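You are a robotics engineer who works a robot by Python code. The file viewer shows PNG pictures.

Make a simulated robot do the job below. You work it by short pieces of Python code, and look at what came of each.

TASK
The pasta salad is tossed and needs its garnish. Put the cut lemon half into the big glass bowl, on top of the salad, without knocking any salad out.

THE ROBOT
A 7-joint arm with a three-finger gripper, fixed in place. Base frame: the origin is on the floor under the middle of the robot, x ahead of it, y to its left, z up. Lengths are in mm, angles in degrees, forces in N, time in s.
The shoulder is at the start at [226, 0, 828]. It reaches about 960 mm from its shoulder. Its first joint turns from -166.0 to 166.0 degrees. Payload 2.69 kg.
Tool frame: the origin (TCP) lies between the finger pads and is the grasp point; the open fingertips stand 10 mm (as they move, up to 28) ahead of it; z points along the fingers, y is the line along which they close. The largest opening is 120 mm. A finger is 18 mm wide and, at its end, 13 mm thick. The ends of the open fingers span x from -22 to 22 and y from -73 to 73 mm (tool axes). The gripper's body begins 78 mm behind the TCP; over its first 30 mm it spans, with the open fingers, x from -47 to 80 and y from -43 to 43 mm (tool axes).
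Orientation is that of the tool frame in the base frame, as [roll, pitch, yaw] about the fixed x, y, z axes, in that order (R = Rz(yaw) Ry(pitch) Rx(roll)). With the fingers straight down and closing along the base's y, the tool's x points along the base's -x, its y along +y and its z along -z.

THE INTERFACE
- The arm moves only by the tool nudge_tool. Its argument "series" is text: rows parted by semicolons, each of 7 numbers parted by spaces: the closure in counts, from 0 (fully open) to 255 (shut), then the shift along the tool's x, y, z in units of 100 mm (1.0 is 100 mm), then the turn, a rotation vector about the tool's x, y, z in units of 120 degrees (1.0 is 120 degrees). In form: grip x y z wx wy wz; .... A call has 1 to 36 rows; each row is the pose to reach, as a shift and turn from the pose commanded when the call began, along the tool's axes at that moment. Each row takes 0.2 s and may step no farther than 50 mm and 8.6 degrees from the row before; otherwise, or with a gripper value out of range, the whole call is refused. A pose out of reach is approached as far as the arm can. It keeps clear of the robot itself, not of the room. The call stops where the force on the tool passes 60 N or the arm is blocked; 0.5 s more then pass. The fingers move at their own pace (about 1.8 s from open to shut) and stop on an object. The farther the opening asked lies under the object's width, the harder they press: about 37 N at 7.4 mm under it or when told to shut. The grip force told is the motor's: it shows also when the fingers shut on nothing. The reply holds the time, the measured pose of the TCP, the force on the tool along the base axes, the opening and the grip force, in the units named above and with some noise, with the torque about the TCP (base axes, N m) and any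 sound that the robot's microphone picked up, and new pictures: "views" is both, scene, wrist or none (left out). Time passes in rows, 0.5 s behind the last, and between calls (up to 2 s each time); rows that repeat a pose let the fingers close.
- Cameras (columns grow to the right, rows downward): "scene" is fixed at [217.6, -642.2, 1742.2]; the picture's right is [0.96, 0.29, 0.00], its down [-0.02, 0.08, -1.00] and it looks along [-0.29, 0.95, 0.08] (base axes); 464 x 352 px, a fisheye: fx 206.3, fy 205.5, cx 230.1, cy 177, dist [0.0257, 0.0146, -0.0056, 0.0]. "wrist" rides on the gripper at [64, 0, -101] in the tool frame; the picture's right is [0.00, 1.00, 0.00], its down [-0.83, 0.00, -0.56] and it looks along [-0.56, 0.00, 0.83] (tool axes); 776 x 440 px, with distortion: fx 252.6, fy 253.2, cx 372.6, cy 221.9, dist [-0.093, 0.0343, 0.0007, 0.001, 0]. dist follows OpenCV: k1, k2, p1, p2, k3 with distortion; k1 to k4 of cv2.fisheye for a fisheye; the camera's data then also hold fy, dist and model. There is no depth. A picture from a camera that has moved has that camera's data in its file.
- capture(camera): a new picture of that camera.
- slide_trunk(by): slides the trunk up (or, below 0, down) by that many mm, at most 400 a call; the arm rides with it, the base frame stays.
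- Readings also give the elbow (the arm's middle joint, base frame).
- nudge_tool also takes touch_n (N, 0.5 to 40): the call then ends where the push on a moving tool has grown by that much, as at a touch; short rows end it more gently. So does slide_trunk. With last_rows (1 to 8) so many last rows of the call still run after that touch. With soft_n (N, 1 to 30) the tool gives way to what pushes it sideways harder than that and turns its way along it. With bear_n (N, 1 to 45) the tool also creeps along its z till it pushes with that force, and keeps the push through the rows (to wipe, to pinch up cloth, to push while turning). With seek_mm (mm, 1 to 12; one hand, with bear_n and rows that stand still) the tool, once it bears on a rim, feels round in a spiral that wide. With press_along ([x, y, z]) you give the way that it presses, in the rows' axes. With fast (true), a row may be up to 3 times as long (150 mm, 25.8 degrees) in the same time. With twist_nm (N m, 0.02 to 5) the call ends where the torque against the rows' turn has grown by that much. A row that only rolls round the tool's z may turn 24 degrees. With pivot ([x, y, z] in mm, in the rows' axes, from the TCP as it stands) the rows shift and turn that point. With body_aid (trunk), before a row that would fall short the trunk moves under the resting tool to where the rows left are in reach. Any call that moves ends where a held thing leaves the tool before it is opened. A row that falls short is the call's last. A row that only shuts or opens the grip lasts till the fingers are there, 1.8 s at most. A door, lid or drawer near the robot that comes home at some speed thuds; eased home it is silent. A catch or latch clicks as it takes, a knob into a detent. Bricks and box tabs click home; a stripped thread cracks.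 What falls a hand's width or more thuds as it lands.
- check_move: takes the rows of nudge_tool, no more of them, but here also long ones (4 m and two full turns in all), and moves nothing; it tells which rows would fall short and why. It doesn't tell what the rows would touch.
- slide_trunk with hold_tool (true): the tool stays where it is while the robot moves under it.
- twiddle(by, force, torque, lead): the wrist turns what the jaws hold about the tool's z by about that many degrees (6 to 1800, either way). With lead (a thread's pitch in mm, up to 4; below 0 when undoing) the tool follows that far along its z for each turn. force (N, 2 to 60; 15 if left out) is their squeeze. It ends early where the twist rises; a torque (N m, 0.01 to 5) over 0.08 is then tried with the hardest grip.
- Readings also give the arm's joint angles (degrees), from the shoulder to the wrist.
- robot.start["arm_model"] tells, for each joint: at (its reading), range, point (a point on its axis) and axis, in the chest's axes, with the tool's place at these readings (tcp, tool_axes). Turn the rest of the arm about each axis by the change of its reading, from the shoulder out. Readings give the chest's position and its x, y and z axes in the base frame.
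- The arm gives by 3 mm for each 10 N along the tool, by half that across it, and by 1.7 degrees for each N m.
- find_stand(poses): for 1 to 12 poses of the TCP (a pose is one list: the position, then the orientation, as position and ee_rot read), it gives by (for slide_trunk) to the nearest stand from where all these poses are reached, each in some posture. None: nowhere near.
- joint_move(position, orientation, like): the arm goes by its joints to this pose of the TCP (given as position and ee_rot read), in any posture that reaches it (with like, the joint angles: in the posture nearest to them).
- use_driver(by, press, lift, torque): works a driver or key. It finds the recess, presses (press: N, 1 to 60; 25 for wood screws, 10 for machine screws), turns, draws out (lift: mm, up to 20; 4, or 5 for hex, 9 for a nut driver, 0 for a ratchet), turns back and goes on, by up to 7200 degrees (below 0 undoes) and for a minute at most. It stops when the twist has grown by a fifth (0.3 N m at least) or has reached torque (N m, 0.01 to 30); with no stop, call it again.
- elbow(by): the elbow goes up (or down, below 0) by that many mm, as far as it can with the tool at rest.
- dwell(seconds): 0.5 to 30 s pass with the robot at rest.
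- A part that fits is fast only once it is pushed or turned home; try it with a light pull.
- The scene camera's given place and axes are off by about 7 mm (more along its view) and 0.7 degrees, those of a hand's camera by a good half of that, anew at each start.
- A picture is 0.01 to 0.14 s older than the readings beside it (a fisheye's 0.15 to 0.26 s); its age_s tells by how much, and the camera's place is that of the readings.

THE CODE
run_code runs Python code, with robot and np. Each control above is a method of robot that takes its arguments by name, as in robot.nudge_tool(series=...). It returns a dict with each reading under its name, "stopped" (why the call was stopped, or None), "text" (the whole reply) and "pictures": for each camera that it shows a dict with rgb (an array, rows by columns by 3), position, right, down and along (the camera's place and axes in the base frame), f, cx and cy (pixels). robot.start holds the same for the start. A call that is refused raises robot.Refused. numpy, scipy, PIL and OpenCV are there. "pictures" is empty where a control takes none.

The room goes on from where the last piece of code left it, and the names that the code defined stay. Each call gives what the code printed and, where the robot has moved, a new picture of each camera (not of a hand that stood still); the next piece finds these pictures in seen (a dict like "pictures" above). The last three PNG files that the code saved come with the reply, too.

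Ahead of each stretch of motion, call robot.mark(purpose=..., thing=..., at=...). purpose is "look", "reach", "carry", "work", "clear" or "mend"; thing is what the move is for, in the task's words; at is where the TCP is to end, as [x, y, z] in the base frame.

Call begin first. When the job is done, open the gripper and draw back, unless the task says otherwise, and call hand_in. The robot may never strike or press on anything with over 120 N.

Request:
begin()

```text
The code runs in /workdir/runs/start0.
time_s: 0.0
position: [752.2, -13.1, 959.0]
ee_rot: [179.9, 0.0, -179.9]
force: [0.4, 0.5, 0.5]
moment: [-0.02, 0.0, 0.0]
finger_gap: 120.0
finger_force: 0.0
joint angles: [41.3, 122.1, -74.2, 66.3, 115.8, -115.2, 35.5]
elbow: [475.2, -171.4, 1026.3]
trunk travel left (down, up): [-405.0, 209.0]
chest position: [126.0, -0.5, 827.3]
chest axes: [[1.0, 0.0, 0.0], [0.0, 1.0, 0.0], [0.0, 0.0, 1.0]]
at 0 s; pictures: scene, wrist
```

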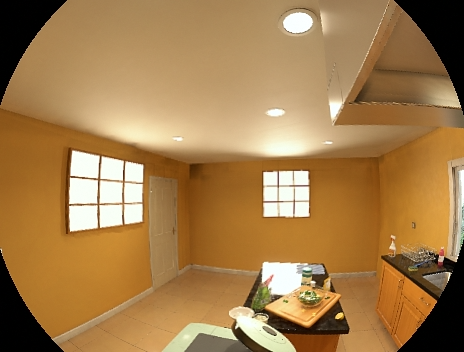

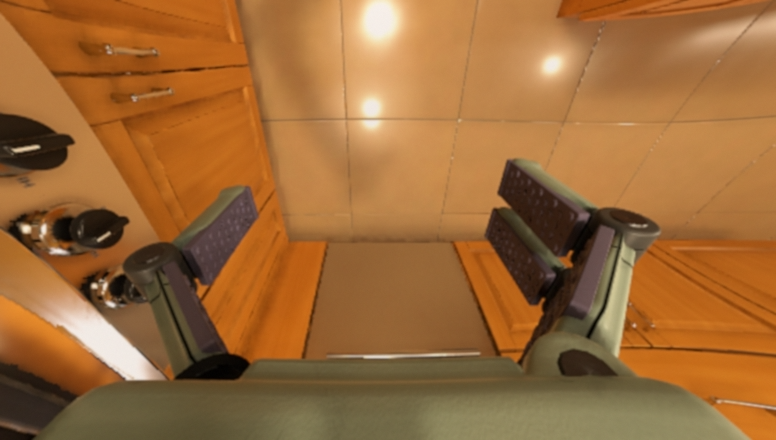

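```python
from PIL import Image
import cv2
s=robot.start
for k,v in s.items():
    if k!='pictures': print(k,v)
for c,p in s['pictures'].items():
    print(c,{k:v for k,v in p.items() if k!='rgb'})
im=s['pictures']['scene']['rgb']
Image.fromarray(im[240:352,200:380]).resize((1440,896),Image.BICUBIC).save('a.png')
Image.fromarray(im).resize((1392,1056),Image.BICUBIC).save('b.png')
```

```text
stopped None
text time_s: 0.0
position: [752.2, -13.1, 959.0]
ee_rot: [179.9, 0.0, -179.9]
force: [0.4, 0.5, 0.5]
moment: [-0.02, 0.0, 0.0]
finger_gap: 120.0
finger_force: 0.0
joint angles: [41.3, 122.1, -74.2, 66.3, 115.8, -115.2, 35.5]
elbow: [475.2, -171.4, 1026.3]
trunk travel left (down, up): [-405.0, 209.0]
chest position: [126.0, -0.5, 827.3]
chest axes: [[1.0, 0.0, 0.0], [0.0, 1.0, 0.0], [0.0, 0.0, 1.0]]
time_s 0.0
position [752.2, -13.1, 959.0]
ee_rot [179.9, 0.0, -179.9]
force [0.4, 0.5, 0.5]
moment [-0.02, 0.0, 0.0]
finger_gap 120.0
finger_force 0.0
joint angles [41.3, 122.1, -74.2, 66.3, 115.8, -115.2, 35.5]
elbow [475.2, -171.4, 1026.3]
trunk travel left (down, up) [-405.0, 209.0]
chest position [126.0, -0.5, 827.3]
chest axes [[1.0, 0.0, 0.0], [0.0, 1.0, 0.0], [0.0, 0.0, 1.0]]
arm_model {'at': [41.25, 122.14, -74.16, 66.33, 115.83, -115.17, 35.51], 'range': [[-164.0, 164.0], [-66.0, 124.0], [-147.0, 147.0], [2.0, 147.0], [-164.0, 164.0], [-115.0, 115.0], [-172.0, 172.0]], 'point': [[100.0, 0.0, 100.0], [100.0, 0.0, 0.0], [168.8, -60.3, 57.4], [347.7, -172.1, 199.7], [445.7, -141.2, 262.6], [626.0, -12.4, 366.7], [626.0, -12.4, 296.7]], 'axis': [[0.0, 0.0, -1.0], [-0.6594, -0.7518, 0.0], [0.6366, -0.5584, 0.5319], [-0.5647, 0.1322, 0.8146], [0.7366, 0.5259, 0.4253], [0.5811, -0.8139, 0.0], [0.0, 0.0, -1.0]], 'slides': [False, False, False, False, False, False, False], 'tcp':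 [626.0, -12.4, 131.3], 'tool_axes': [[-1.0, -0.0003, 0.0], [-0.0003, 1.0, 0.0], [0.0, 0.0, -1.0]]}
scene {'position': array([ 217.6, -642.2, 1742.2]), 'right': array([0.9571, 0.2899, 0.    ]), 'down': array([-0.0241,  0.0797, -0.9965]), 'along': array([-0.2889,  0.9537,  0.0832]), 'f': 206.3, 'cx': 230.1, 'cy': 177.0, 'fy': 205.5, 'dist': array([ 0.0257,  0.0146, -0.0056,  0.    ]), 'model': 'fisheye', 'age_s': 0.174}
wrist {'position': array([ 688.1,  -13.8, 1061.8]), 'right': array([-0.0055,  1.    , -0.0011]), 'down': array([0.8315, 0.0051, 0.5555]), 'along': array([ 0.5554,  0.0021, -0.8315]), 'f': 252.6, 'cx': 372.6, 'cy': 221.9, 'fy': 253.2, 'dist': array([-0.093 ,  0.0343,  0.0007,  0.001 ,  0.    ]), 'model': 'radial', 'age_s': 0.079}
at 0 s; pictures: a.png, b.png
```

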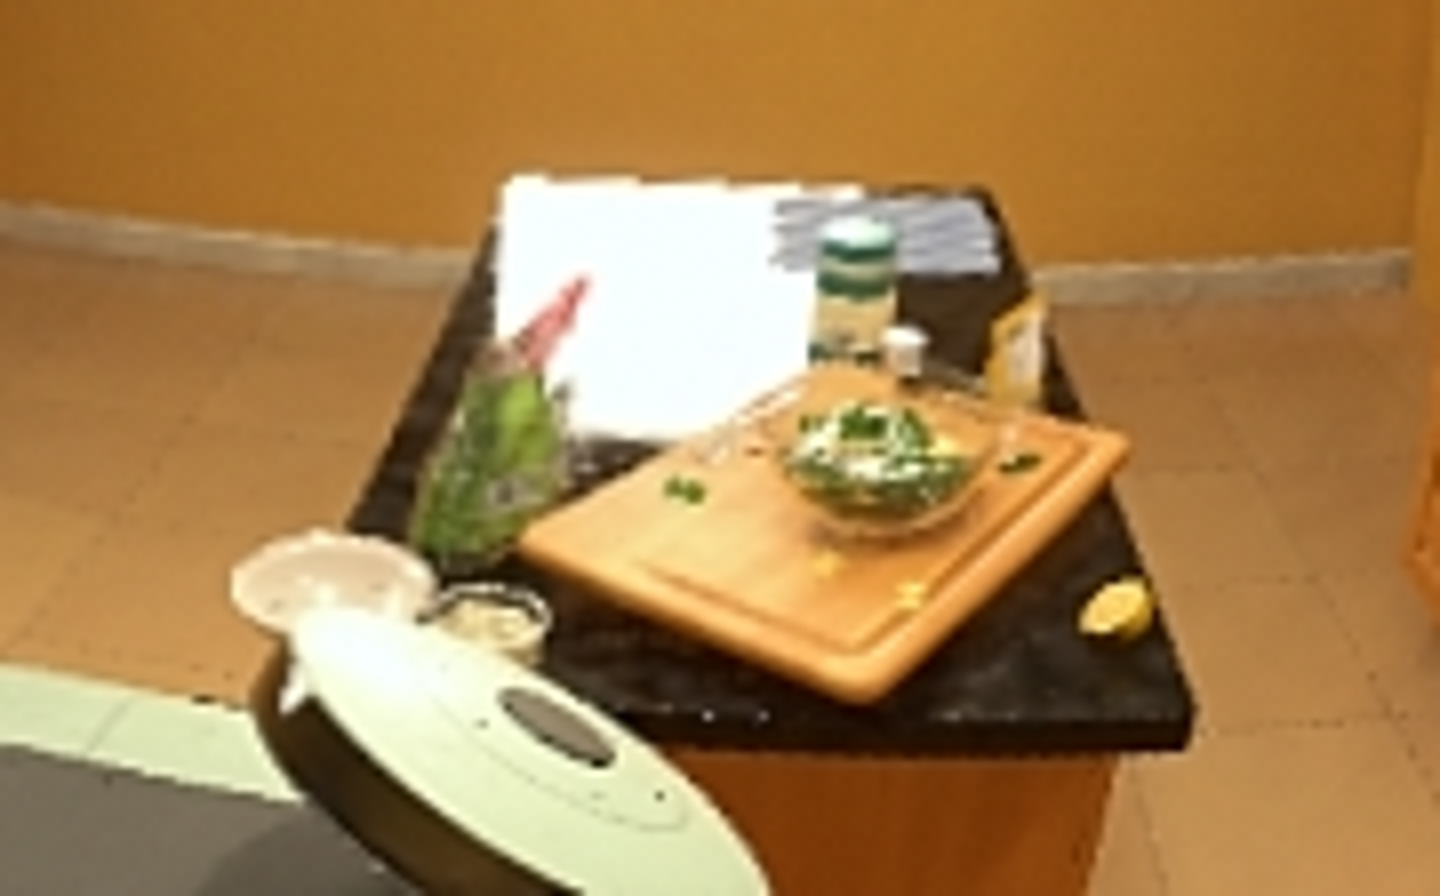

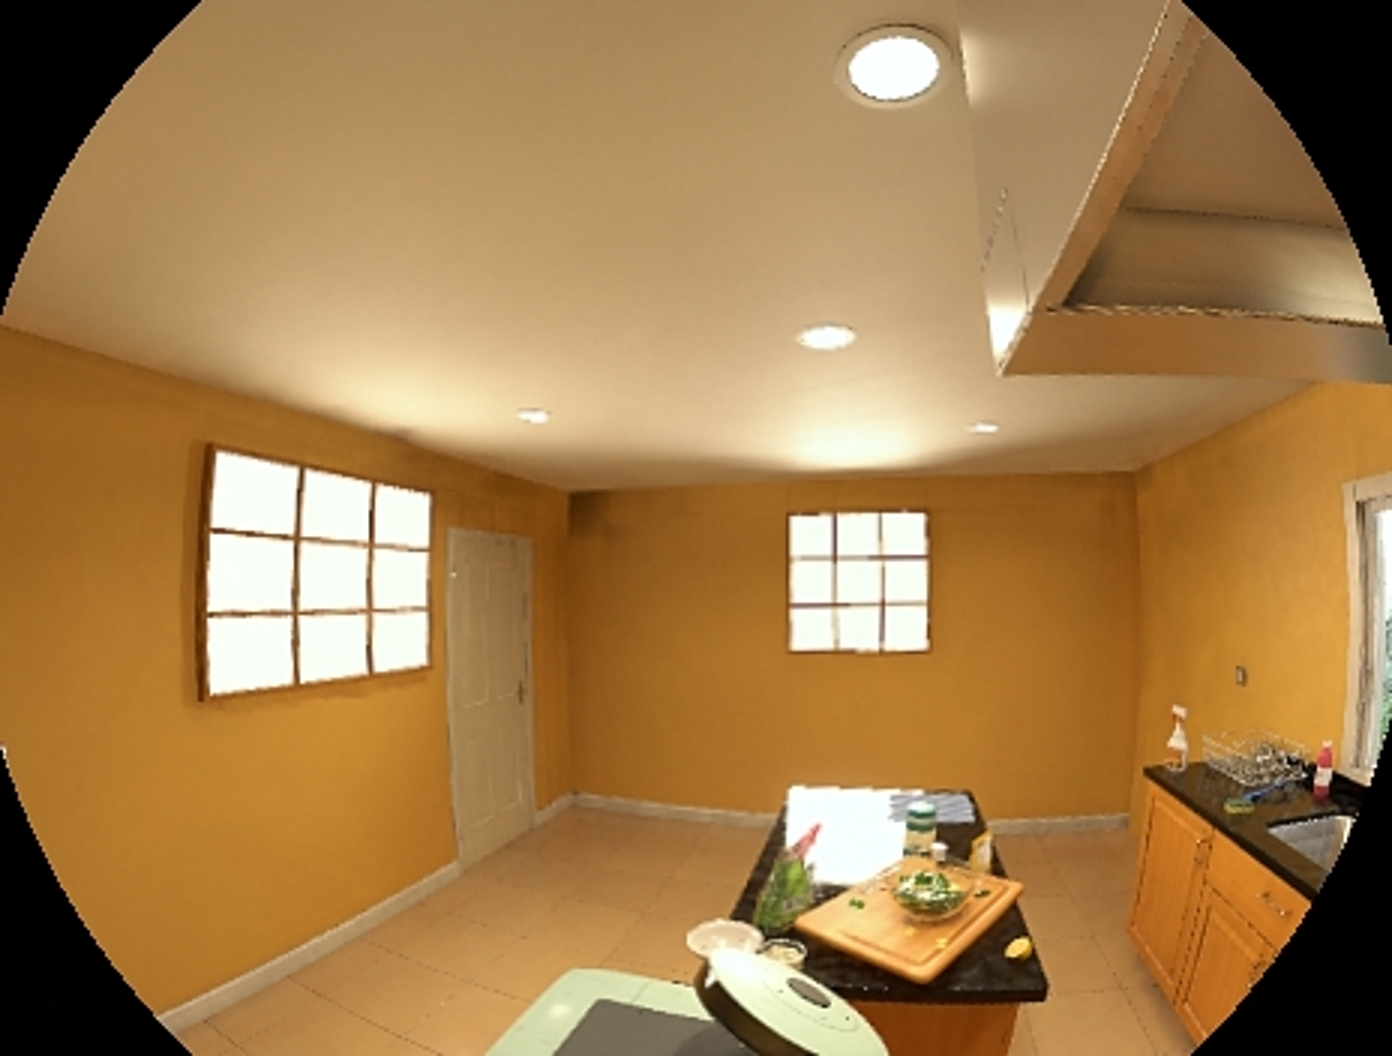

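```python
from scipy.spatial.transform import Rotation as Rot
def ray(p,u,v):
    K=np.array([[p['f'],0,p['cx']],[0,p['fy'],p['cy']],[0,0,1.]])
    pt=np.array([[[u,v]]],float)
    if p['model']=='fisheye': n=cv2.fisheye.undistortPoints(pt,K,np.array(p['dist']))[0,0]
    else: n=cv2.undistortPointsIter(pt,K,np.array(p['dist']),None,None,(3,100,1e-9))[0,0]
    d=n[0]*np.array(p['right'])+n[1]*np.array(p['down'])+np.array(p['along'])
    return d/np.linalg.norm(d)
def onz(p,u,v,z):
    d=ray(p,u,v);o=np.array(p['position']);return o+d*(z-o[2])/d[2]
def proj(p,P):
    P=np.atleast_2d(P).astype(float)-p['position']
    Q=np.stack([P@p['right'],P@p['down'],P@p['along']],1)
    K=np.array([[p['f'],0,p['cx']],[0,p['fy'],p['cy']],[0,0,1.]])
    if p['model']=='fisheye': return cv2.fisheye.projectPoints(Q[None],np.zeros(3),np.zeros(3),K,np.array(p['dist']))[0][0]
    return cv2.projectPoints(Q,np.zeros(3),np.zeros(3),K,np.array(p['dist']))[0][:,0]
S0=s['pictures']['scene'];W0=s['pictures']['wrist']
f=lambda x,y:(200+x/8-.5,240+y/8-.5)
for n,(x,y) in dict(lemon=(1117,610),cornerR=(1195,712),cornerRb=(1190,750),edge=(640,715),farR=(985,187),farL=(505,180),bowl=(880,470),bowlbase=(880,535),boardN=(865,690),boardR=(1130,440),boardL=(520,540),can=(855,360),cantop=(855,230)).items():
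    print(n,[onz(S0,*f(x,y),z).round() for z in (850,900,950)])
for uv in [(560,17),(775,0),(600,15),(300,241),(470,241)]:
    print(uv,onz(W0,*uv,0).round(),onz(W0,*uv,100).round())
ims=[robot.capture(camera='scene')['pictures']['scene']['rgb'].astype(float) for i in range(8)]
m=np.mean(ims,0).astype(np.uint8)
Image.fromarray(m[260:340,270:360]).resize((1260,1120),Image.LANCZOS).save('a.png')
```

```text
lemon [array([608., 740., 850.]), array([586., 663., 900.]), array([565., 585., 950.])]
cornerR [array([645., 575., 850.]), array([621., 506., 900.]), array([597., 438., 950.])]
cornerRb [array([630., 522., 850.]), array([607., 457., 900.]), array([584., 392., 950.])]
edge [array([186., 564., 850.]), array([188., 496., 900.]), array([190., 428., 950.])]
farR [array([ 644., 1977.,  850.]), array([ 620., 1830.,  900.]), array([ 596., 1683.,  950.])]
farL [array([-131., 1962.,  850.]), array([-112., 1816.,  900.]), array([ -92., 1670.,  950.])]
bowl [array([ 406., 1023.,  850.]), array([396., 930., 900.]), array([385., 837., 950.])]
bowlbase [array([398., 884., 850.]), array([388., 799., 900.]), array([378., 713., 950.])]
boardN [array([371., 616., 850.]), array([363., 545., 900.]), array([354., 475., 950.])]
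boardR [array([ 689., 1086.,  850.]), array([663., 989., 900.]), array([636., 893., 950.])]
boardL [array([ 48., 839., 850.]), array([ 57., 756., 900.]), array([ 67., 673., 950.])]
can [array([ 394., 1310.,  850.]), array([ 385., 1201.,  900.]), array([ 375., 1092.,  950.])]
cantop [array([ 421., 1779.,  850.]), array([ 410., 1643.,  900.]), array([ 398., 1507.,  950.])]
(560, 17) [552. 623.   0.] [565. 563. 100.]
(775, 0) [ 561. 1232.    0.] [ 573. 1115.  100.]
(600, 15) [549. 755.   0.] [562. 683. 100.]
(300, 241) [1523. -401.    0.] [1444. -364.  100.]
(470, 241) [1517.  515.    0.] [1439.  465.  100.]
at 0 s; pictures: a.png
```

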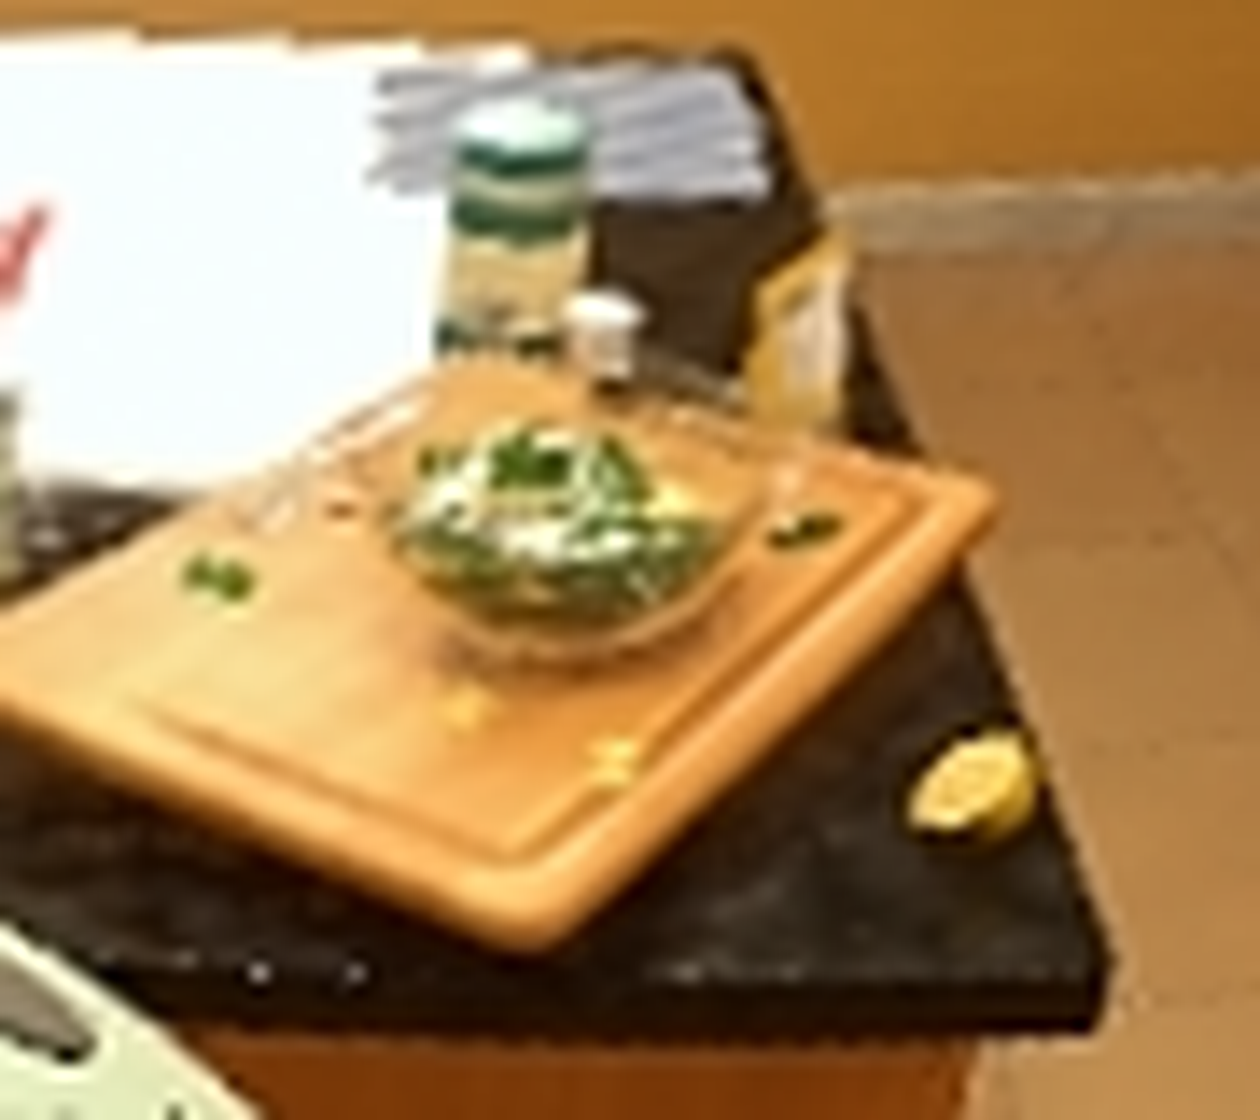

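```python
def Rtool(az,tilt,roll=0):
    # fingers lean outward toward azimuth az by tilt; camera (tool +x) on the far/top side
    a=np.radians(az);t=np.radians(tilt)
    o=np.array([np.cos(a),np.sin(a),0]);up=np.array([0,0,1.])
    z=np.sin(t)*o-np.cos(t)*up; x=np.cos(t)*o+np.sin(t)*up; y=np.cross(z,x)
    return np.stack([x,y,z],1)@Rot.from_euler('z',roll,degrees=True).as_matrix()
def eul(R): return Rot.from_matrix(R).as_euler('xyz',degrees=True)
def Rof(e): return Rot.from_euler('xyz',e,degrees=True).as_matrix()
def pose(p,R): return [float(x) for x in list(p)+list(eul(R))]
for t in (25,30,35,40,45):
    print(t,robot.find_stand(poses=[pose([575,620,930],Rtool(20,35)),pose([385,800,1030],Rtool(75,t)),pose([385,780,1120],Rtool(75,t))])['text'])
am=s['arm_model']
def fk(q,chest):
    R=np.eye(3);t=np.zeros(3);pts=[]
    for i in range(7):
        a=np.array(am['axis'][i]);a=a/np.linalg.norm(a);p=np.array(am['point'][i])
        pts.append(R@p+t+chest)
        Ri=Rot.from_rotvec(a*np.radians(q[i]-am['at'][i])).as_matrix()
        t=t+R@(p-Ri@p);R=R@Ri
    return R@np.array(am['tcp'])+t+chest,R@np.array(am['tool_axes']).T,np.array(pts)
print(fk(s['joint angles'],np.array(s['chest position'])))
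for uv in [(240,318),(290,345)]:
    d=ray(S0,*uv);print(S0['position']+d*(642/d[1]))
```

```text
25 by: None
30 by: None
35 by: None
40 by: None
45 by: 200.0
(array([752.14106728, -13.81732078, 958.18501354]), array([[-9.99998542e-01,  1.41823976e-03, -9.97146644e-04],
       [ 1.41861653e-03,  9.99998968e-01, -3.77239072e-04],
       [ 9.96610599e-04, -3.78653091e-04, -9.99999432e-01]]), array([[ 2.26000000e+02, -5.00000000e-01,  9.27300000e+02],
       [ 2.26000000e+02, -5.00000000e-01,  8.27300000e+02],
       [ 2.94777439e+02, -6.08864517e+01,  8.84636117e+02],
       [ 4.73668339e+02, -1.72911267e+02,  1.02677065e+03],
       [ 5.71772946e+02, -1.42194653e+02,  1.08959737e+03],
       [ 7.52375796e+02, -1.37285187e+01,  1.19358488e+03],
       [ 7.52305995e+02, -1.37549254e+01,  1.12358492e+03]]))
[ 5.96024416e+01 -2.00000000e-01  1.29672445e+03]
[ 2.44453780e+02 -2.00000000e-01  1.19446965e+03]
at 0 s; pictures: scene, wrist
```

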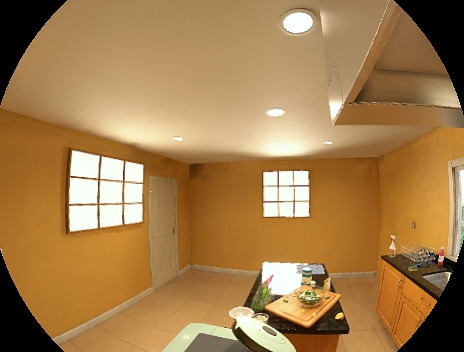

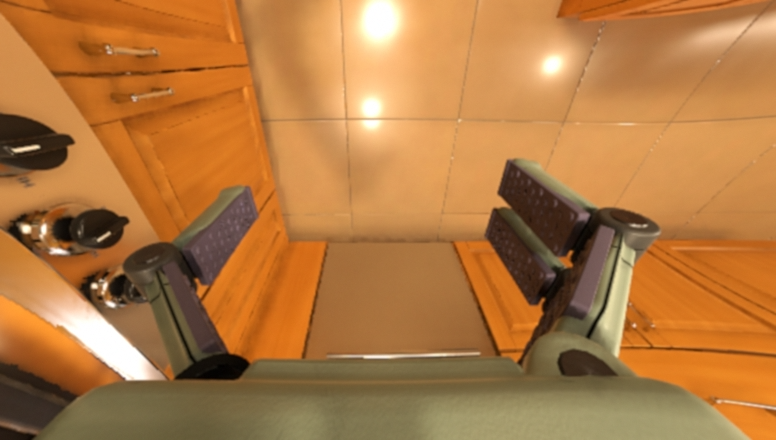

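```python
def state():
    r=robot.capture(camera='wrist');return r
def rows_from(poses,grips,p0,R0):
    out=[]
    for (p,R),g in zip(poses,grips):
        d=R0.T@(np.array(p)-p0)/100;w=Rot.from_matrix(R0.T@R).as_rotvec(degrees=True)/120
        out.append(f"{int(round(g))} "+" ".join(f"{x:.5f}" for x in list(d)+list(w)))
    return "; ".join(out)
def steps(poses,p0,R0):
    a=[];b=[]
    for p,R in poses:
        a.append(np.linalg.norm(p-p0));b.append(np.degrees(Rot.from_matrix(R0.T@R).magnitude()));p0,R0=p,R
    return round(max(a),1),round(max(b),2)
def prof(n,ra=3,rd=3):
    v=np.ones(n)
    for i in range(ra): v[i]=min(v[i],(i+1)/(ra+1))
    for i in range(rd): v[n-1-i]=min(v[n-1-i],(i+1)/(rd+1))
    return np.cumsum(v)/v.sum()
def lean(az,t):
    a=np.radians(az);return Rot.from_rotvec(np.array([np.sin(a),-np.cos(a),0])*np.radians(t)).as_matrix()
SH=np.array([226,0.])
def swing(p0,p1,az1,t1,n=30):
    r0=np.linalg.norm(p0[:2]-SH);r1=np.linalg.norm(p1[:2]-SH)
    a0=np.arctan2(*(p0[:2]-SH)[::-1]);a1=np.arctan2(*(p1[:2]-SH)[::-1])
    P=[]
    for u in prof(n):
        r=r0+(r1-r0)*(1-(1-u)**2);a=a0+(a1-a0)*u
        p=np.array([SH[0]+r*np.cos(a),SH[1]+r*np.sin(a),p0[2]+(p1[2]-p0[2])*u])
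        R=lean(az1*u,t1*u)@Rtool(180+(180+az1)*u,0)
        P.append((p,R))
    return P
p0=np.array([752.2,-13.1,959+205.]);R0=Rof(s['ee_rot'])
P=swing(p0,np.array([485,560,1090.]),25,35)
print(steps(P,p0,R0),np.abs(P[-1][1]-Rtool(25,35)).max())
print(robot.check_move(series=rows_from(P,[0]*30,p0,R0))['text'])
P2=P[1::2]+[(np.array([575,620,930.]),Rtool(15,35)),(np.array([540,620,1080.]),Rtool(30,38)),(np.array([460,700,1120.]),Rtool(50,45)),(np.array([385,770,1100.]),Rtool(70,45)),(np.array([385,800,1030.]),Rtool(70,42))]
print(robot.check_move(series=rows_from(P2,[0]*30,p0,R0))['text'])
```

```text
(np.float64(26.7), np.float64(7.7)) 1.6653345369377348e-16
would fall short: row 26, 27, 28, 29, 30 (row 26: joint 2, 7 at its end (1 is at the shoulder); short by 8.0 mm and 93.0 degrees; another posture of the arm reaches the last pose; with body_aid the robot looks for a place from which the rows are in reach)
would fall short: row 13, 14, 15, 16, 17, 18, 19, 20 (row 13: joint 2, 7 at its end (1 is at the shoulder); short by 15.0 mm and 92.0 degrees; another posture of the arm reaches the last pose; with body_aid the robot looks for a place from which the rows are in reach)
at 0 s; pictures: scene, wrist
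```

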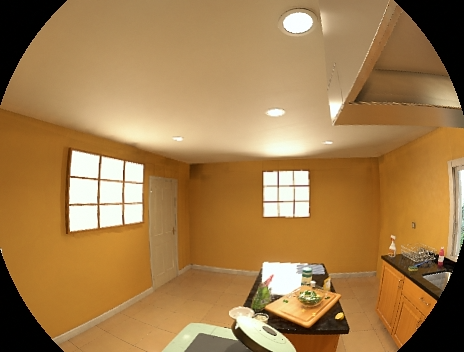

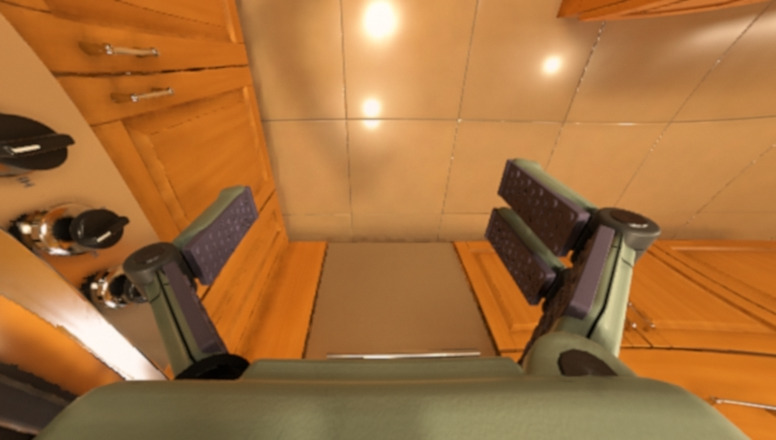

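```python
def rows_from(poses,grips,p0,R0):
    out=[];prev=np.zeros(3)
    for (p,R),g in zip(poses,grips):
        d=R0.T@(np.array(p)-p0)/100;w=Rot.from_matrix(R0.T@R).as_rotvec(degrees=True)
        n=np.linalg.norm(w)
        if n>90:
            w2=w*(n-360)/n
            if np.linalg.norm(w2-prev)<np.linalg.norm(w-prev): w=w2
        prev=w
        out.append(f"{int(round(g))} "+" ".join(f"{x:.5f}" for x in list(d)+list(w/120)))
    return "; ".join(out)
print(robot.check_move(series=rows_from(P,[0]*30,p0,R0))['text'])
print(robot.check_move(series=rows_from(P2,[0]*30,p0,R0))['text'])
from scipy.optimize import least_squares
lo,hi=np.array(am['range']).T
def ik(p,R,q0,chest):
    q0=np.clip(q0,lo+.01,hi-.01)
    def res(q):
        pp,RR,_=fk(q,chest)
        return np.r_[pp-p,5*Rot.from_matrix(R.T@RR).as_rotvec(degrees=True),0.05*(q-q0)]
    r=least_squares(res,q0,bounds=(lo,hi));return r.x,np.linalg.norm(r.fun[:6])
q=np.array(s['joint angles']);ch=np.array([126,-.5,827.3+205])
for p,R in P2:
    q,e=ik(p,R,q,ch);print(p.round(),q.round(),round(e,1),fk(q,ch)[2][3].round())
```

```text
every row is in reach
every row is in reach
[ 757.    4. 1162.] [  39.  122.  -74.   66.  115. -114.   31.] 0.0 [ 480. -165. 1230.]
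[ 767.   45. 1157.] [  35.  121.  -74.   67.  113. -113.   22.] 0.0 [ 494. -146. 1227.]
[ 772.   93. 1152.] [  30.  120.  -74.   68.  110. -110.   12.] 0.0 [ 508. -124. 1223.]
[ 772.  142. 1146.] [  25.  120.  -74.   69.  108. -108.    2.] 0.0 [ 519. -101. 1219.]
[ 767.  192. 1141.] [  20.  119.  -74.   70.  105. -106.   -9.] 0.0 [ 528.  -76. 1217.]
[ 757.  242. 1135.] [  16.  119.  -74.   72.  103. -104.  -18.] 0.0 [ 534.  -51. 1215.]
[ 741.  290. 1130.] [  11.  119.  -75.   73.  101. -102.  -28.] 0.0 [ 538.  -26. 1214.]
[ 719.  337. 1124.] [   6.  119.  -76.   75.   99. -100.  -38.] 0.0 [5.390e+02 1.000e+00 1.213e+03]
[ 693.  382. 1119.] [  1. 119. -77.  77.  96. -99. -47.] 0.0 [ 538.   28. 1213.]
[ 662.  424. 1113.] [ -4. 119. -78.  78.  94. -97. -56.] 0.0 [ 534.   54. 1214.]
[ 626.  463. 1108.] [ -9. 120. -80.  80.  92. -96. -65.] 0.0 [ 527.   82. 1216.]
[ 586.  498. 1102.] [-14. 120. -81.  82.  90. -96. -74.] 0.0 [ 517.  108. 1218.]
[ 543.  528. 1097.] [-19. 121. -83.  83.  89. -95. -83.] 0.0 [ 504.  135. 1221.]
[ 503.  551. 1092.] [-24. 122. -85.  84.  87. -95. -91.] 0.0 [ 490.  157. 1223.]
[ 485.  560. 1090.] [-26. 122. -86.  85.  86. -95. -94.] 0.0 [ 483.  167. 1224.]
[575. 620. 930.] [ -35.  107. -100.   70.   74.  -86.  -90.] 0.0 [ 490.  226. 1130.]
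[ 540.  620. 1080.] [ -32.  117.  -90.   72.   80.  -88. -106.] 0.0 [ 479.  198. 1198.]
[ 460.  700. 1120.] [ -41.  118.  -89.   67.   77.  -78. -120.] 0.0 [ 445.  233. 1200.]
[ 385.  770. 1100.] [ -50.  112.  -87.   58.   79.  -69. -138.] 0.0 [ 415.  276. 1170.]
[ 385.  800. 1030.] [ -55.  106.  -90.   50.   77.  -66. -141.] 0.0 [ 395.  303. 1133.]
at 0 s; pictures: scene, wrist
```

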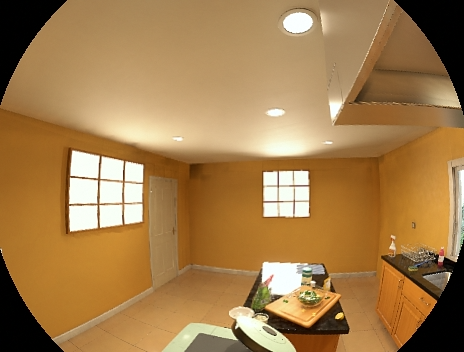

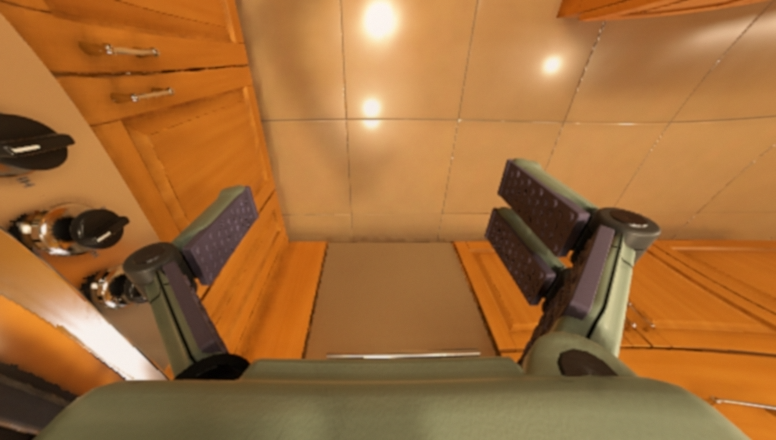

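```python
S_avg=m.copy()
pre=np.array([495,560,1110.])
robot.mark(purpose="reach",thing="cut lemon half",at=pre.tolist())
r=robot.slide_trunk(by=205);print(r['text'])
p0=np.array(r['position']);R0=Rof(r['ee_rot'])
P=swing(p0,pre,25,35,29)
print(steps(P,p0,R0))
ser=rows_from(P,[0]*36,p0,R0)
c=robot.check_move(series=ser)['text'];print(c)
if 'every row' in c and not r['stopped']:
    r=robot.nudge_tool(series=ser,views='both');print(r['text'])
    W1=robot.capture(camera='wrist')['pictures']['wrist']
    Image.fromarray(W1['rgb']).resize((1552,880),Image.BICUBIC).save('a.png')
```

```text
time_s: 3.1
position: [752.4, -13.1, 1164.1]
ee_rot: [179.9, 0.0, -179.9]
force: [0.6, 0.2, 0.5]
moment: [0.0, -0.01, -0.02]
finger_gap: 120.0
finger_force: 0.1
joint angles: [41.3, 122.0, -74.0, 66.4, 115.7, -115.2, 35.5]
elbow: [473.9, -173.8, 1232.8]
trunk travel left (down, up): [-610.0, 4.0]
chest position: [126.0, -0.2, 1032.7]
chest axes: [[1.0, 0.0, 0.0001], [0.0, 1.0, 0.0], [-0.0001, 0.0, 1.0]]
(np.float64(27.5), np.float64(8.0))
every row is in reach
time_s: 9.3
position: [496.3, 561.8, 1109.9]
ee_rot: [-179.9, -34.9, 25.0]
force: [0.0, -0.7, 0.2]
moment: [0.03, 0.01, -0.02]
finger_gap: 120.0
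finger_force: 0.0
joint angles: [-27.7, 115.8, -77.5, 81.9, 78.8, -102.3, -97.9]
elbow: [493.1, 178.2, 1196.5]
joints allow a turn about the tool's z of: [270.0, -70.0]
trunk travel left (down, up): [-610.0, 4.0]
chest position: [125.5, 0.2, 1033.6]
chest axes: [[1.0, 0.0, -0.0001], [0.0, 1.0, 0.0001], [0.0001, -0.0001, 1.0]]
at 9 s; pictures: scene, wrist, a.png
```

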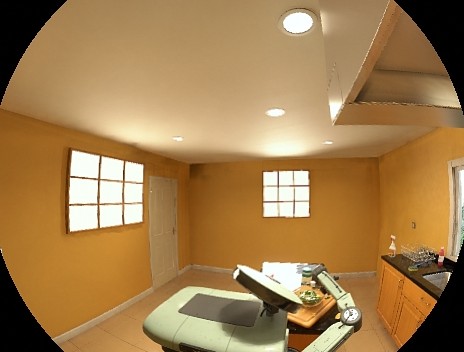

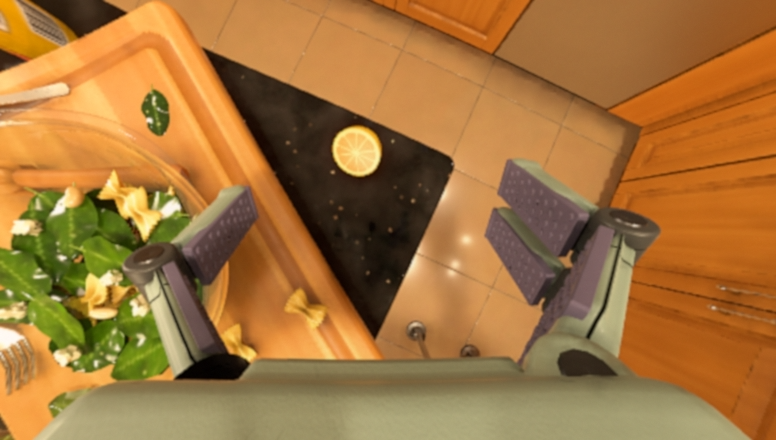

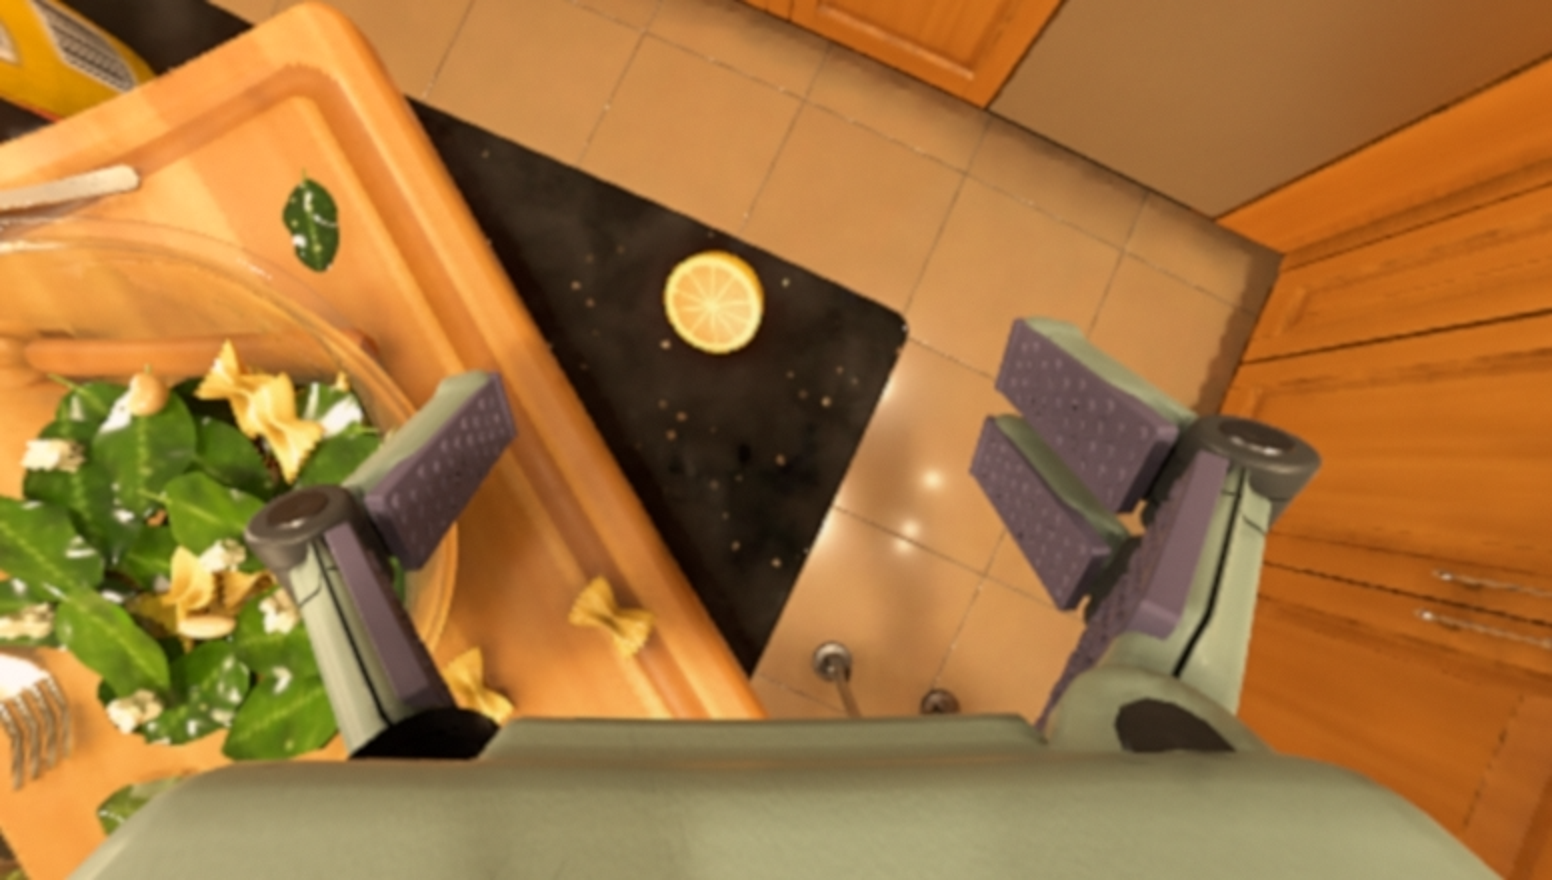

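```python
def tri(obs):
    A=np.zeros((3,3));b=np.zeros(3);L=[]
    for p,(u,v) in obs:
        d=ray(p,u,v);M=np.eye(3)-np.outer(d,d);A+=M;b+=M@p['position'];L.append((M,p['position']))
    X=np.linalg.solve(A,b);return X.round(1),[round(float(np.linalg.norm(M@(X-o))),1) for M,o in L]
def avg(cam,n=6):
    ps=[robot.capture(camera=cam)['pictures'][cam] for i in range(n)]
    p=dict(ps[-1]);p['rgb']=np.mean([x['rgb'] for x in ps],0).round().astype(np.uint8)
    for k in ('position','right','down','along'): p[k]=np.mean([x[k] for x in ps],0)
    return p
W1=avg('wrist');print({k:v for k,v in W1.items() if k!='rgb'})
g=lambda x,y:(270+x/14-.5,260+y/14-.5)
h=lambda x,y:(x/2-.5,y/2-.5)
for n,a,b in [('lemon',(962,782),(713,304)),('corner',(1112,968),(910,320)),('pasta1',(612,765),(612,617)),('pasta2',(462,705),(478,688)),('leaf',(805,530),(312,225)),('boardR',(995,487),(322,2))]:
    print(n,tri([(S0,g(*a)),(W1,h(*b))]))
Image.fromarray(W1['rgb'][110:195,315:400]).resize((1020,1020),Image.BICUBIC).save('a.png')
Image.fromarray(W1['rgb'][60:440,0:300]).resize((1200,1520),Image.BICUBIC).save('b.png')
Image.fromarray(S_avg[305:328,328:351]).resize((920,920),Image.BICUBIC).save('c.png')
```

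```text
{'position': array([ 490.1,  558.9, 1230. ]), 'right': array([ 0.4265, -0.9045,  0.0014]), 'down': array([-0.9043, -0.4265, -0.0205]), 'along': array([ 0.0192,  0.0076, -0.9998]), 'f': 252.6, 'cx': 372.6, 'cy': 221.9, 'fy': 253.2, 'dist': array([-0.093 ,  0.0343,  0.0007,  0.001 ,  0.    ]), 'model': 'radial', 'age_s': 0.07}
lemon (array([564.4, 614.4, 934.5]), [1.6, 1.6])
corner (array([617.9, 498.7, 904.1]), [1.3, 1.3])
pasta1 (array([388.8, 584.2, 969. ]), [4.5, 4.5])
pasta2 (array([322.4, 632.5, 971.4]), [3.4, 3.4])
leaf (array([509.3, 831.3, 964.1]), [7.7, 7.7])
boardR (array([642.1, 933.7, 929.3]), [4.2, 4.2])
at 9 s; pictures: a.png, b.png, c.png
```

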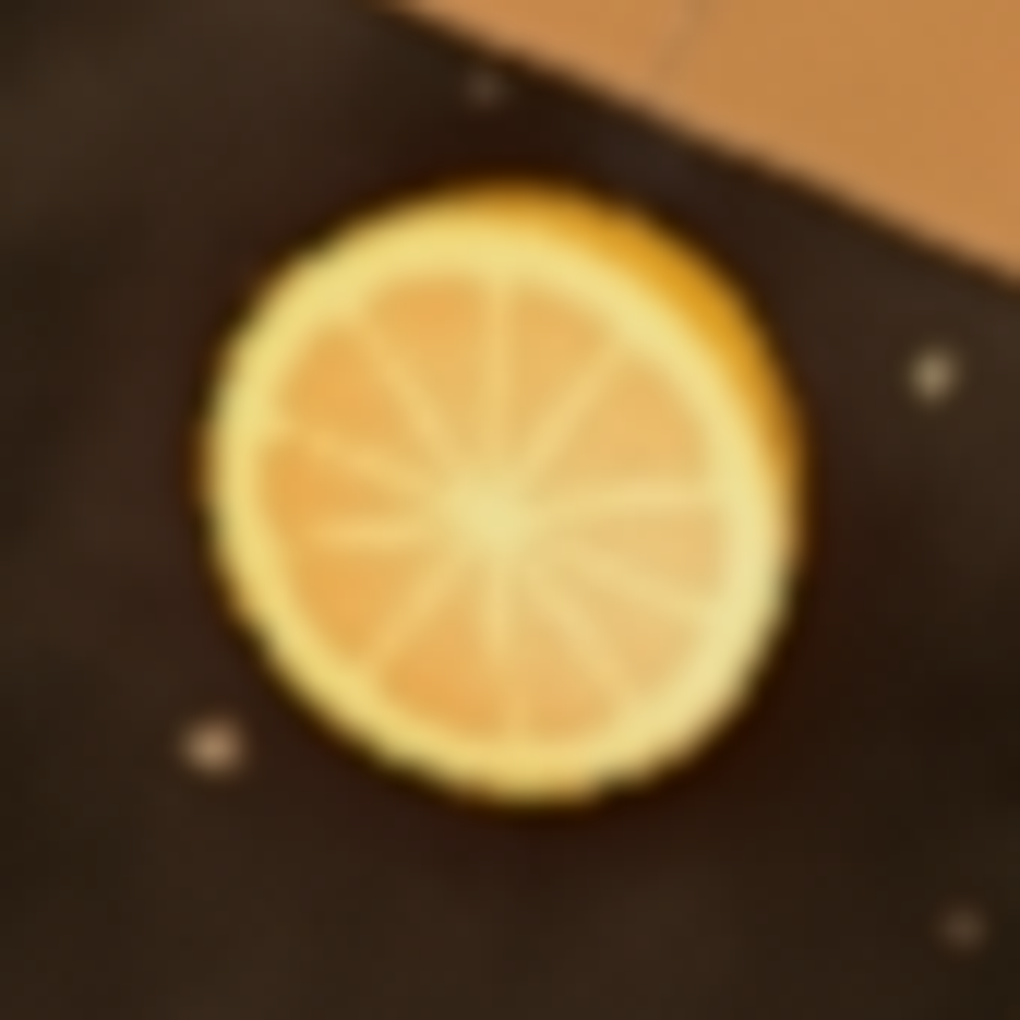

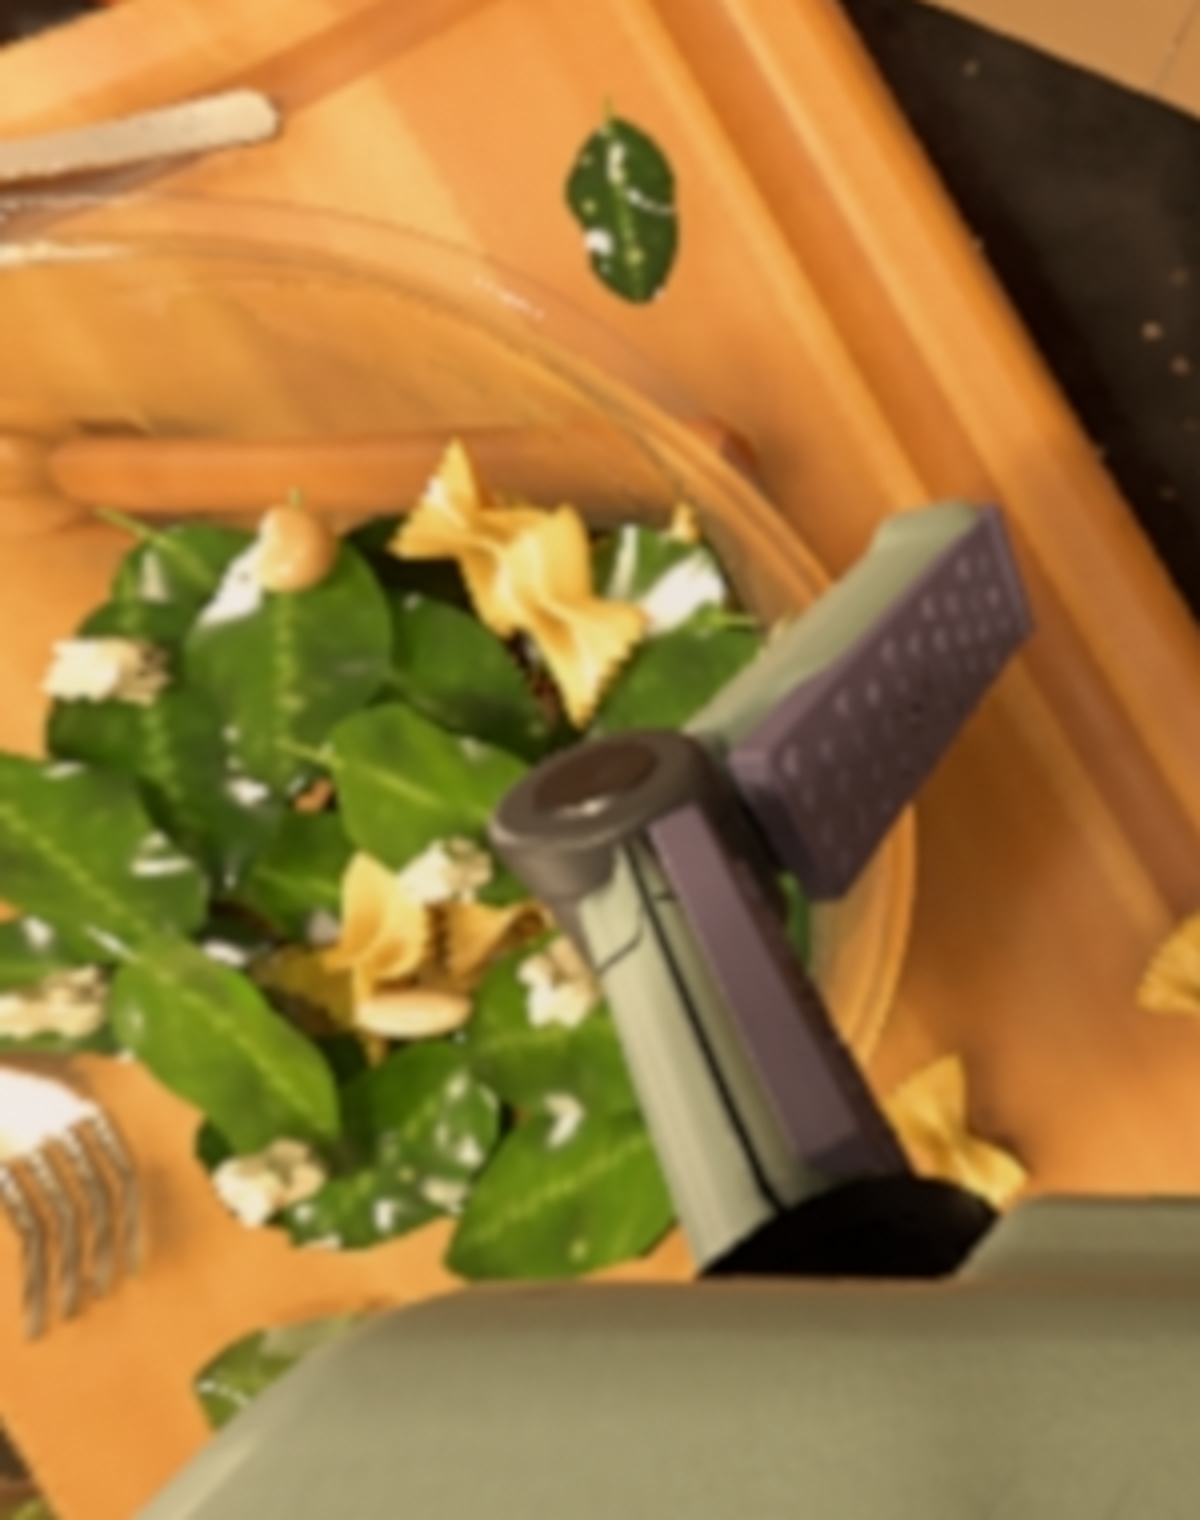

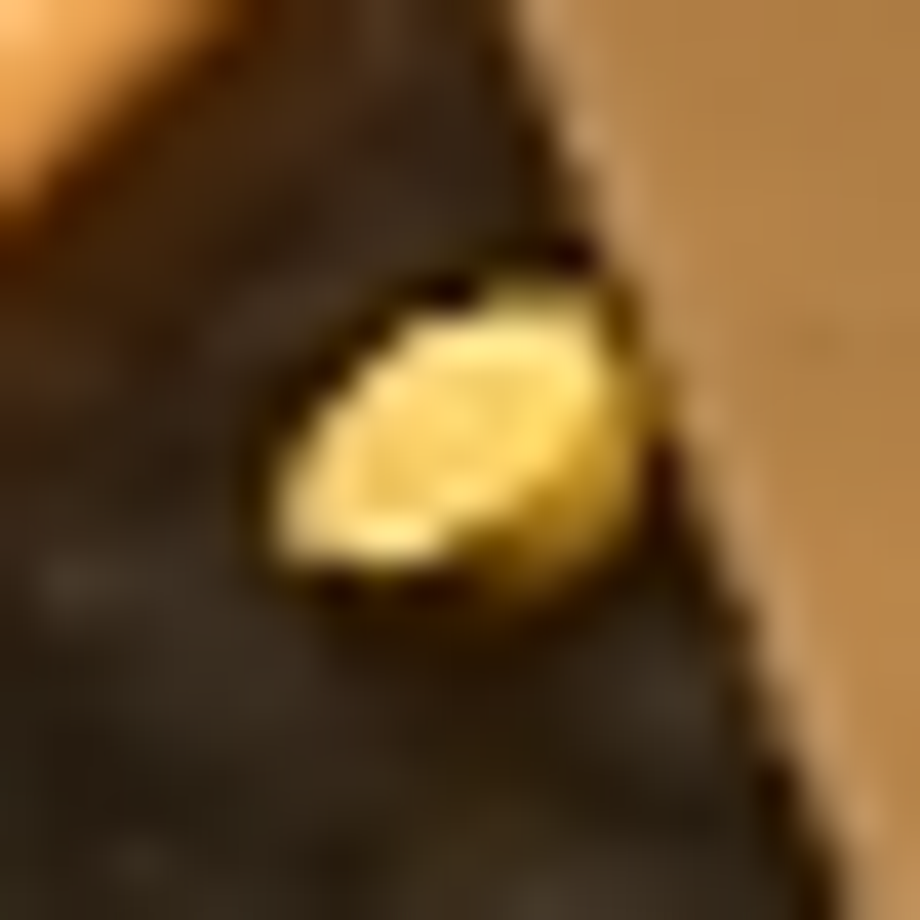

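```python
fa=[(205,470),(225,360),(290,275),(380,220),(470,205),(560,228),(650,285),(730,375),(780,480),(785,570),(750,680),(660,765),(540,797),(420,775),(310,705),(235,600)]
fa=[(315+x/12-.5,110+y/12-.5) for x,y in fa]
sa=[(272,520),(320,410),(400,325),(500,290),(590,300),(612,380),(550,465),(460,535),(380,568),(300,565)]
sa=[(328+x/40-.5,305+y/40-.5) for x,y in sa]
def nrm(az,t):
    a,t=np.radians([az,t]);return np.array([np.sin(t)*np.cos(a),np.sin(t)*np.sin(a),np.cos(t)])
def circ_res(p,pts,c,n,r):
    o=p['position'];out=[]
    for uv in pts:
        d=ray(p,*uv);X=o+d*((c-o)@n)/(d@n);out.append(np.linalg.norm(X-c)-r)
    return np.array(out)
for init in [(180,35),(0,10)]:
    q=least_squares(lambda x:circ_res(W1,fa,np.array([x[0],x[1],934]),nrm(x[2],x[3]),x[4]),[564,614,*init,30]);print(q.x.round(1),q.fun.std())
rr=30.5
q=least_squares(lambda x:circ_res(S0,sa,np.array([x[0],x[1],934]),nrm(x[2],x[3]),x[4]),[564,614,180,35,30]);print(q.x.round(1),q.fun.std())
for uv in [(410,100),(490,240),(555,350),(650,510),(750,675)]:
    print('board edge',onz(W1,*h(*uv),935).round(),onz(W1,*h(*uv),955).round())
for uv in [(420,97),(650,195),(895,312),(900,350),(755,670)]:
    print('counter edge',onz(W1,*h(*uv),905).round())
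k=lambda x,y:(x/4-.5,60+y/4-.5)
rim=[k(*a) for a in [(0,195),(150,190),(300,208),(450,250),(560,305),(690,405),(830,580),(912,800),(912,920),(870,1060)]]
for z in (1030,1050,1070,1090):
    q=least_squares(lambda x:circ_res(W1,rim,np.array([x[0],x[1],z]),nrm(0,0),x[2]),[380,750,130]);print(z,q.x.round(1),q.fun.round(1))
    th=np.linspace(0,2*np.pi,100);uv=proj(S0,np.c_[q.x[0]+q.x[2]*np.cos(th),q.x[1]+q.x[2]*np.sin(th),th*0+z])
    uv=(uv+.5-[270,260])*14;print(uv[uv[:,0].argmin()].round(),uv[uv[:,0].argmax()].round(),uv[uv[:,1].argmin()].round(),uv[uv[:,1].argmax()].round())
```

```text
[561.1 614.9 180.8  40.4  30.2] 0.24594557024386832
[563.5 614.1 -52.3  23.2  30.3] 0.2757869072549137
[569.  618.1 179.5  37.7  32.2] 0.9457804065992256
board edge [602. 846. 935.] [594. 827. 955.]
board edge [542. 756. 935.] [538. 743. 955.]
board edge [498. 688. 935.] [498. 680. 955.]
board edge [437. 596. 935.] [441. 593. 955.]
board edge [374. 501. 935.] [382. 505. 955.]
counter edge [618. 870. 905.]
counter edge [619. 690. 905.]
counter edge [617. 510. 905.]
counter edge [595. 497. 905.]
counter edge [367. 494. 905.]
1030 [325.8 782.7 152.4] [ 1.1  1.1 -0.1 -1.3 -2.2 -1.9  1.6  4.5  2.1 -4.9]
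[171. 449.] [763. 473.] [452. 336.] [492. 598.]
1050 [342.3 760.3 137.1] [ 1.   1.  -0.1 -1.2 -2.  -1.7  1.5  4.1  1.9 -4.4]
[233. 436.] [775. 456.] [487. 331.] [531. 569.]
1070 [358.7 738.  121.9] [ 0.9  0.9 -0.1 -1.  -1.8 -1.5  1.3  3.6  1.7 -3.9]
[297. 423.] [787. 438.] [524. 327.] [570. 539.]
1090 [375.1 715.6 106.6] [ 0.8  0.8 -0.1 -0.9 -1.5 -1.3  1.1  3.2  1.5 -3.4]
[364. 402.] [800. 420.] [563. 322.] [594. 509.]
at 9 s; pictures: none, as the robot has not moved
```

```python
from scipy.spatial.transform import Slerp
def bez(pts,u):
    pts=[np.array(p,float) for p in pts]
    while len(pts)>1: pts=[a+(b-a)*u for a,b in zip(pts,pts[1:])]
    return pts[0]
def path(pts,Ra,Rb,n,ra=2,rd=2):
    sl=Slerp([0,1],Rot.from_matrix([Ra,Rb]))
    return [(bez(pts,u),sl(min(u,1)).as_matrix()) for u in prof(n,ra,rd)]
pc,Rc=P[-1]
Rg=Rtool(2,20);G=np.array([562,615,934.])
tgt=G-70*Rg[:,2]
P=path([pc,G-130*Rg[:,2]+[8,-8,0],tgt],Rc,Rg,7)
print(steps(P,pc,Rc),tgt)
ser=rows_from(P,np.linspace(10,60,7),pc,Rc)
c=robot.check_move(series=rows_from(P+[(G,Rg)],[60]*8,pc,Rc))['text'];print(c)
if 'every row' in c:
    robot.mark(purpose="reach",thing="cut lemon half",at=(G-6*Rg[:,2]).round().tolist())
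    r=robot.nudge_tool(series=ser);print(r['text']);pc,Rc=P[-1]
    W2=avg('wrist')
    Image.fromarray(W2['rgb']).resize((1552,880),Image.BICUBIC).save('a.png')
    print(proj(W2,G))
```

```text
(np.float64(27.7), np.float64(5.48)) [538.07317443 614.16445684 999.77848346]
every row is in reach
time_s: 11.1
position: [538.0, 615.6, 998.3]
ee_rot: [180.0, -20.0, 2.1]
force: [0.6, -0.2, -1.0]
moment: [0.01, -0.01, 0.03]
finger_gap: 91.7
finger_force: 0.1
joint angles: [-43.0, 105.8, -86.0, 50.5, 79.4, -103.3, -91.6]
elbow: [456.3, 261.0, 1132.2]
joints allow a turn about the tool's z of: [270.0, -80.0]
trunk travel left (down, up): [-610.0, 4.0]
chest position: [126.6, 0.3, 1032.1]
chest axes: [[1.0, 0.0, 0.0001], [0.0, 1.0, 0.0], [-0.0001, 0.0, 1.0]]
[[373.48015258 163.48004088]]
at 11 s; pictures: scene, wrist, a.png
```

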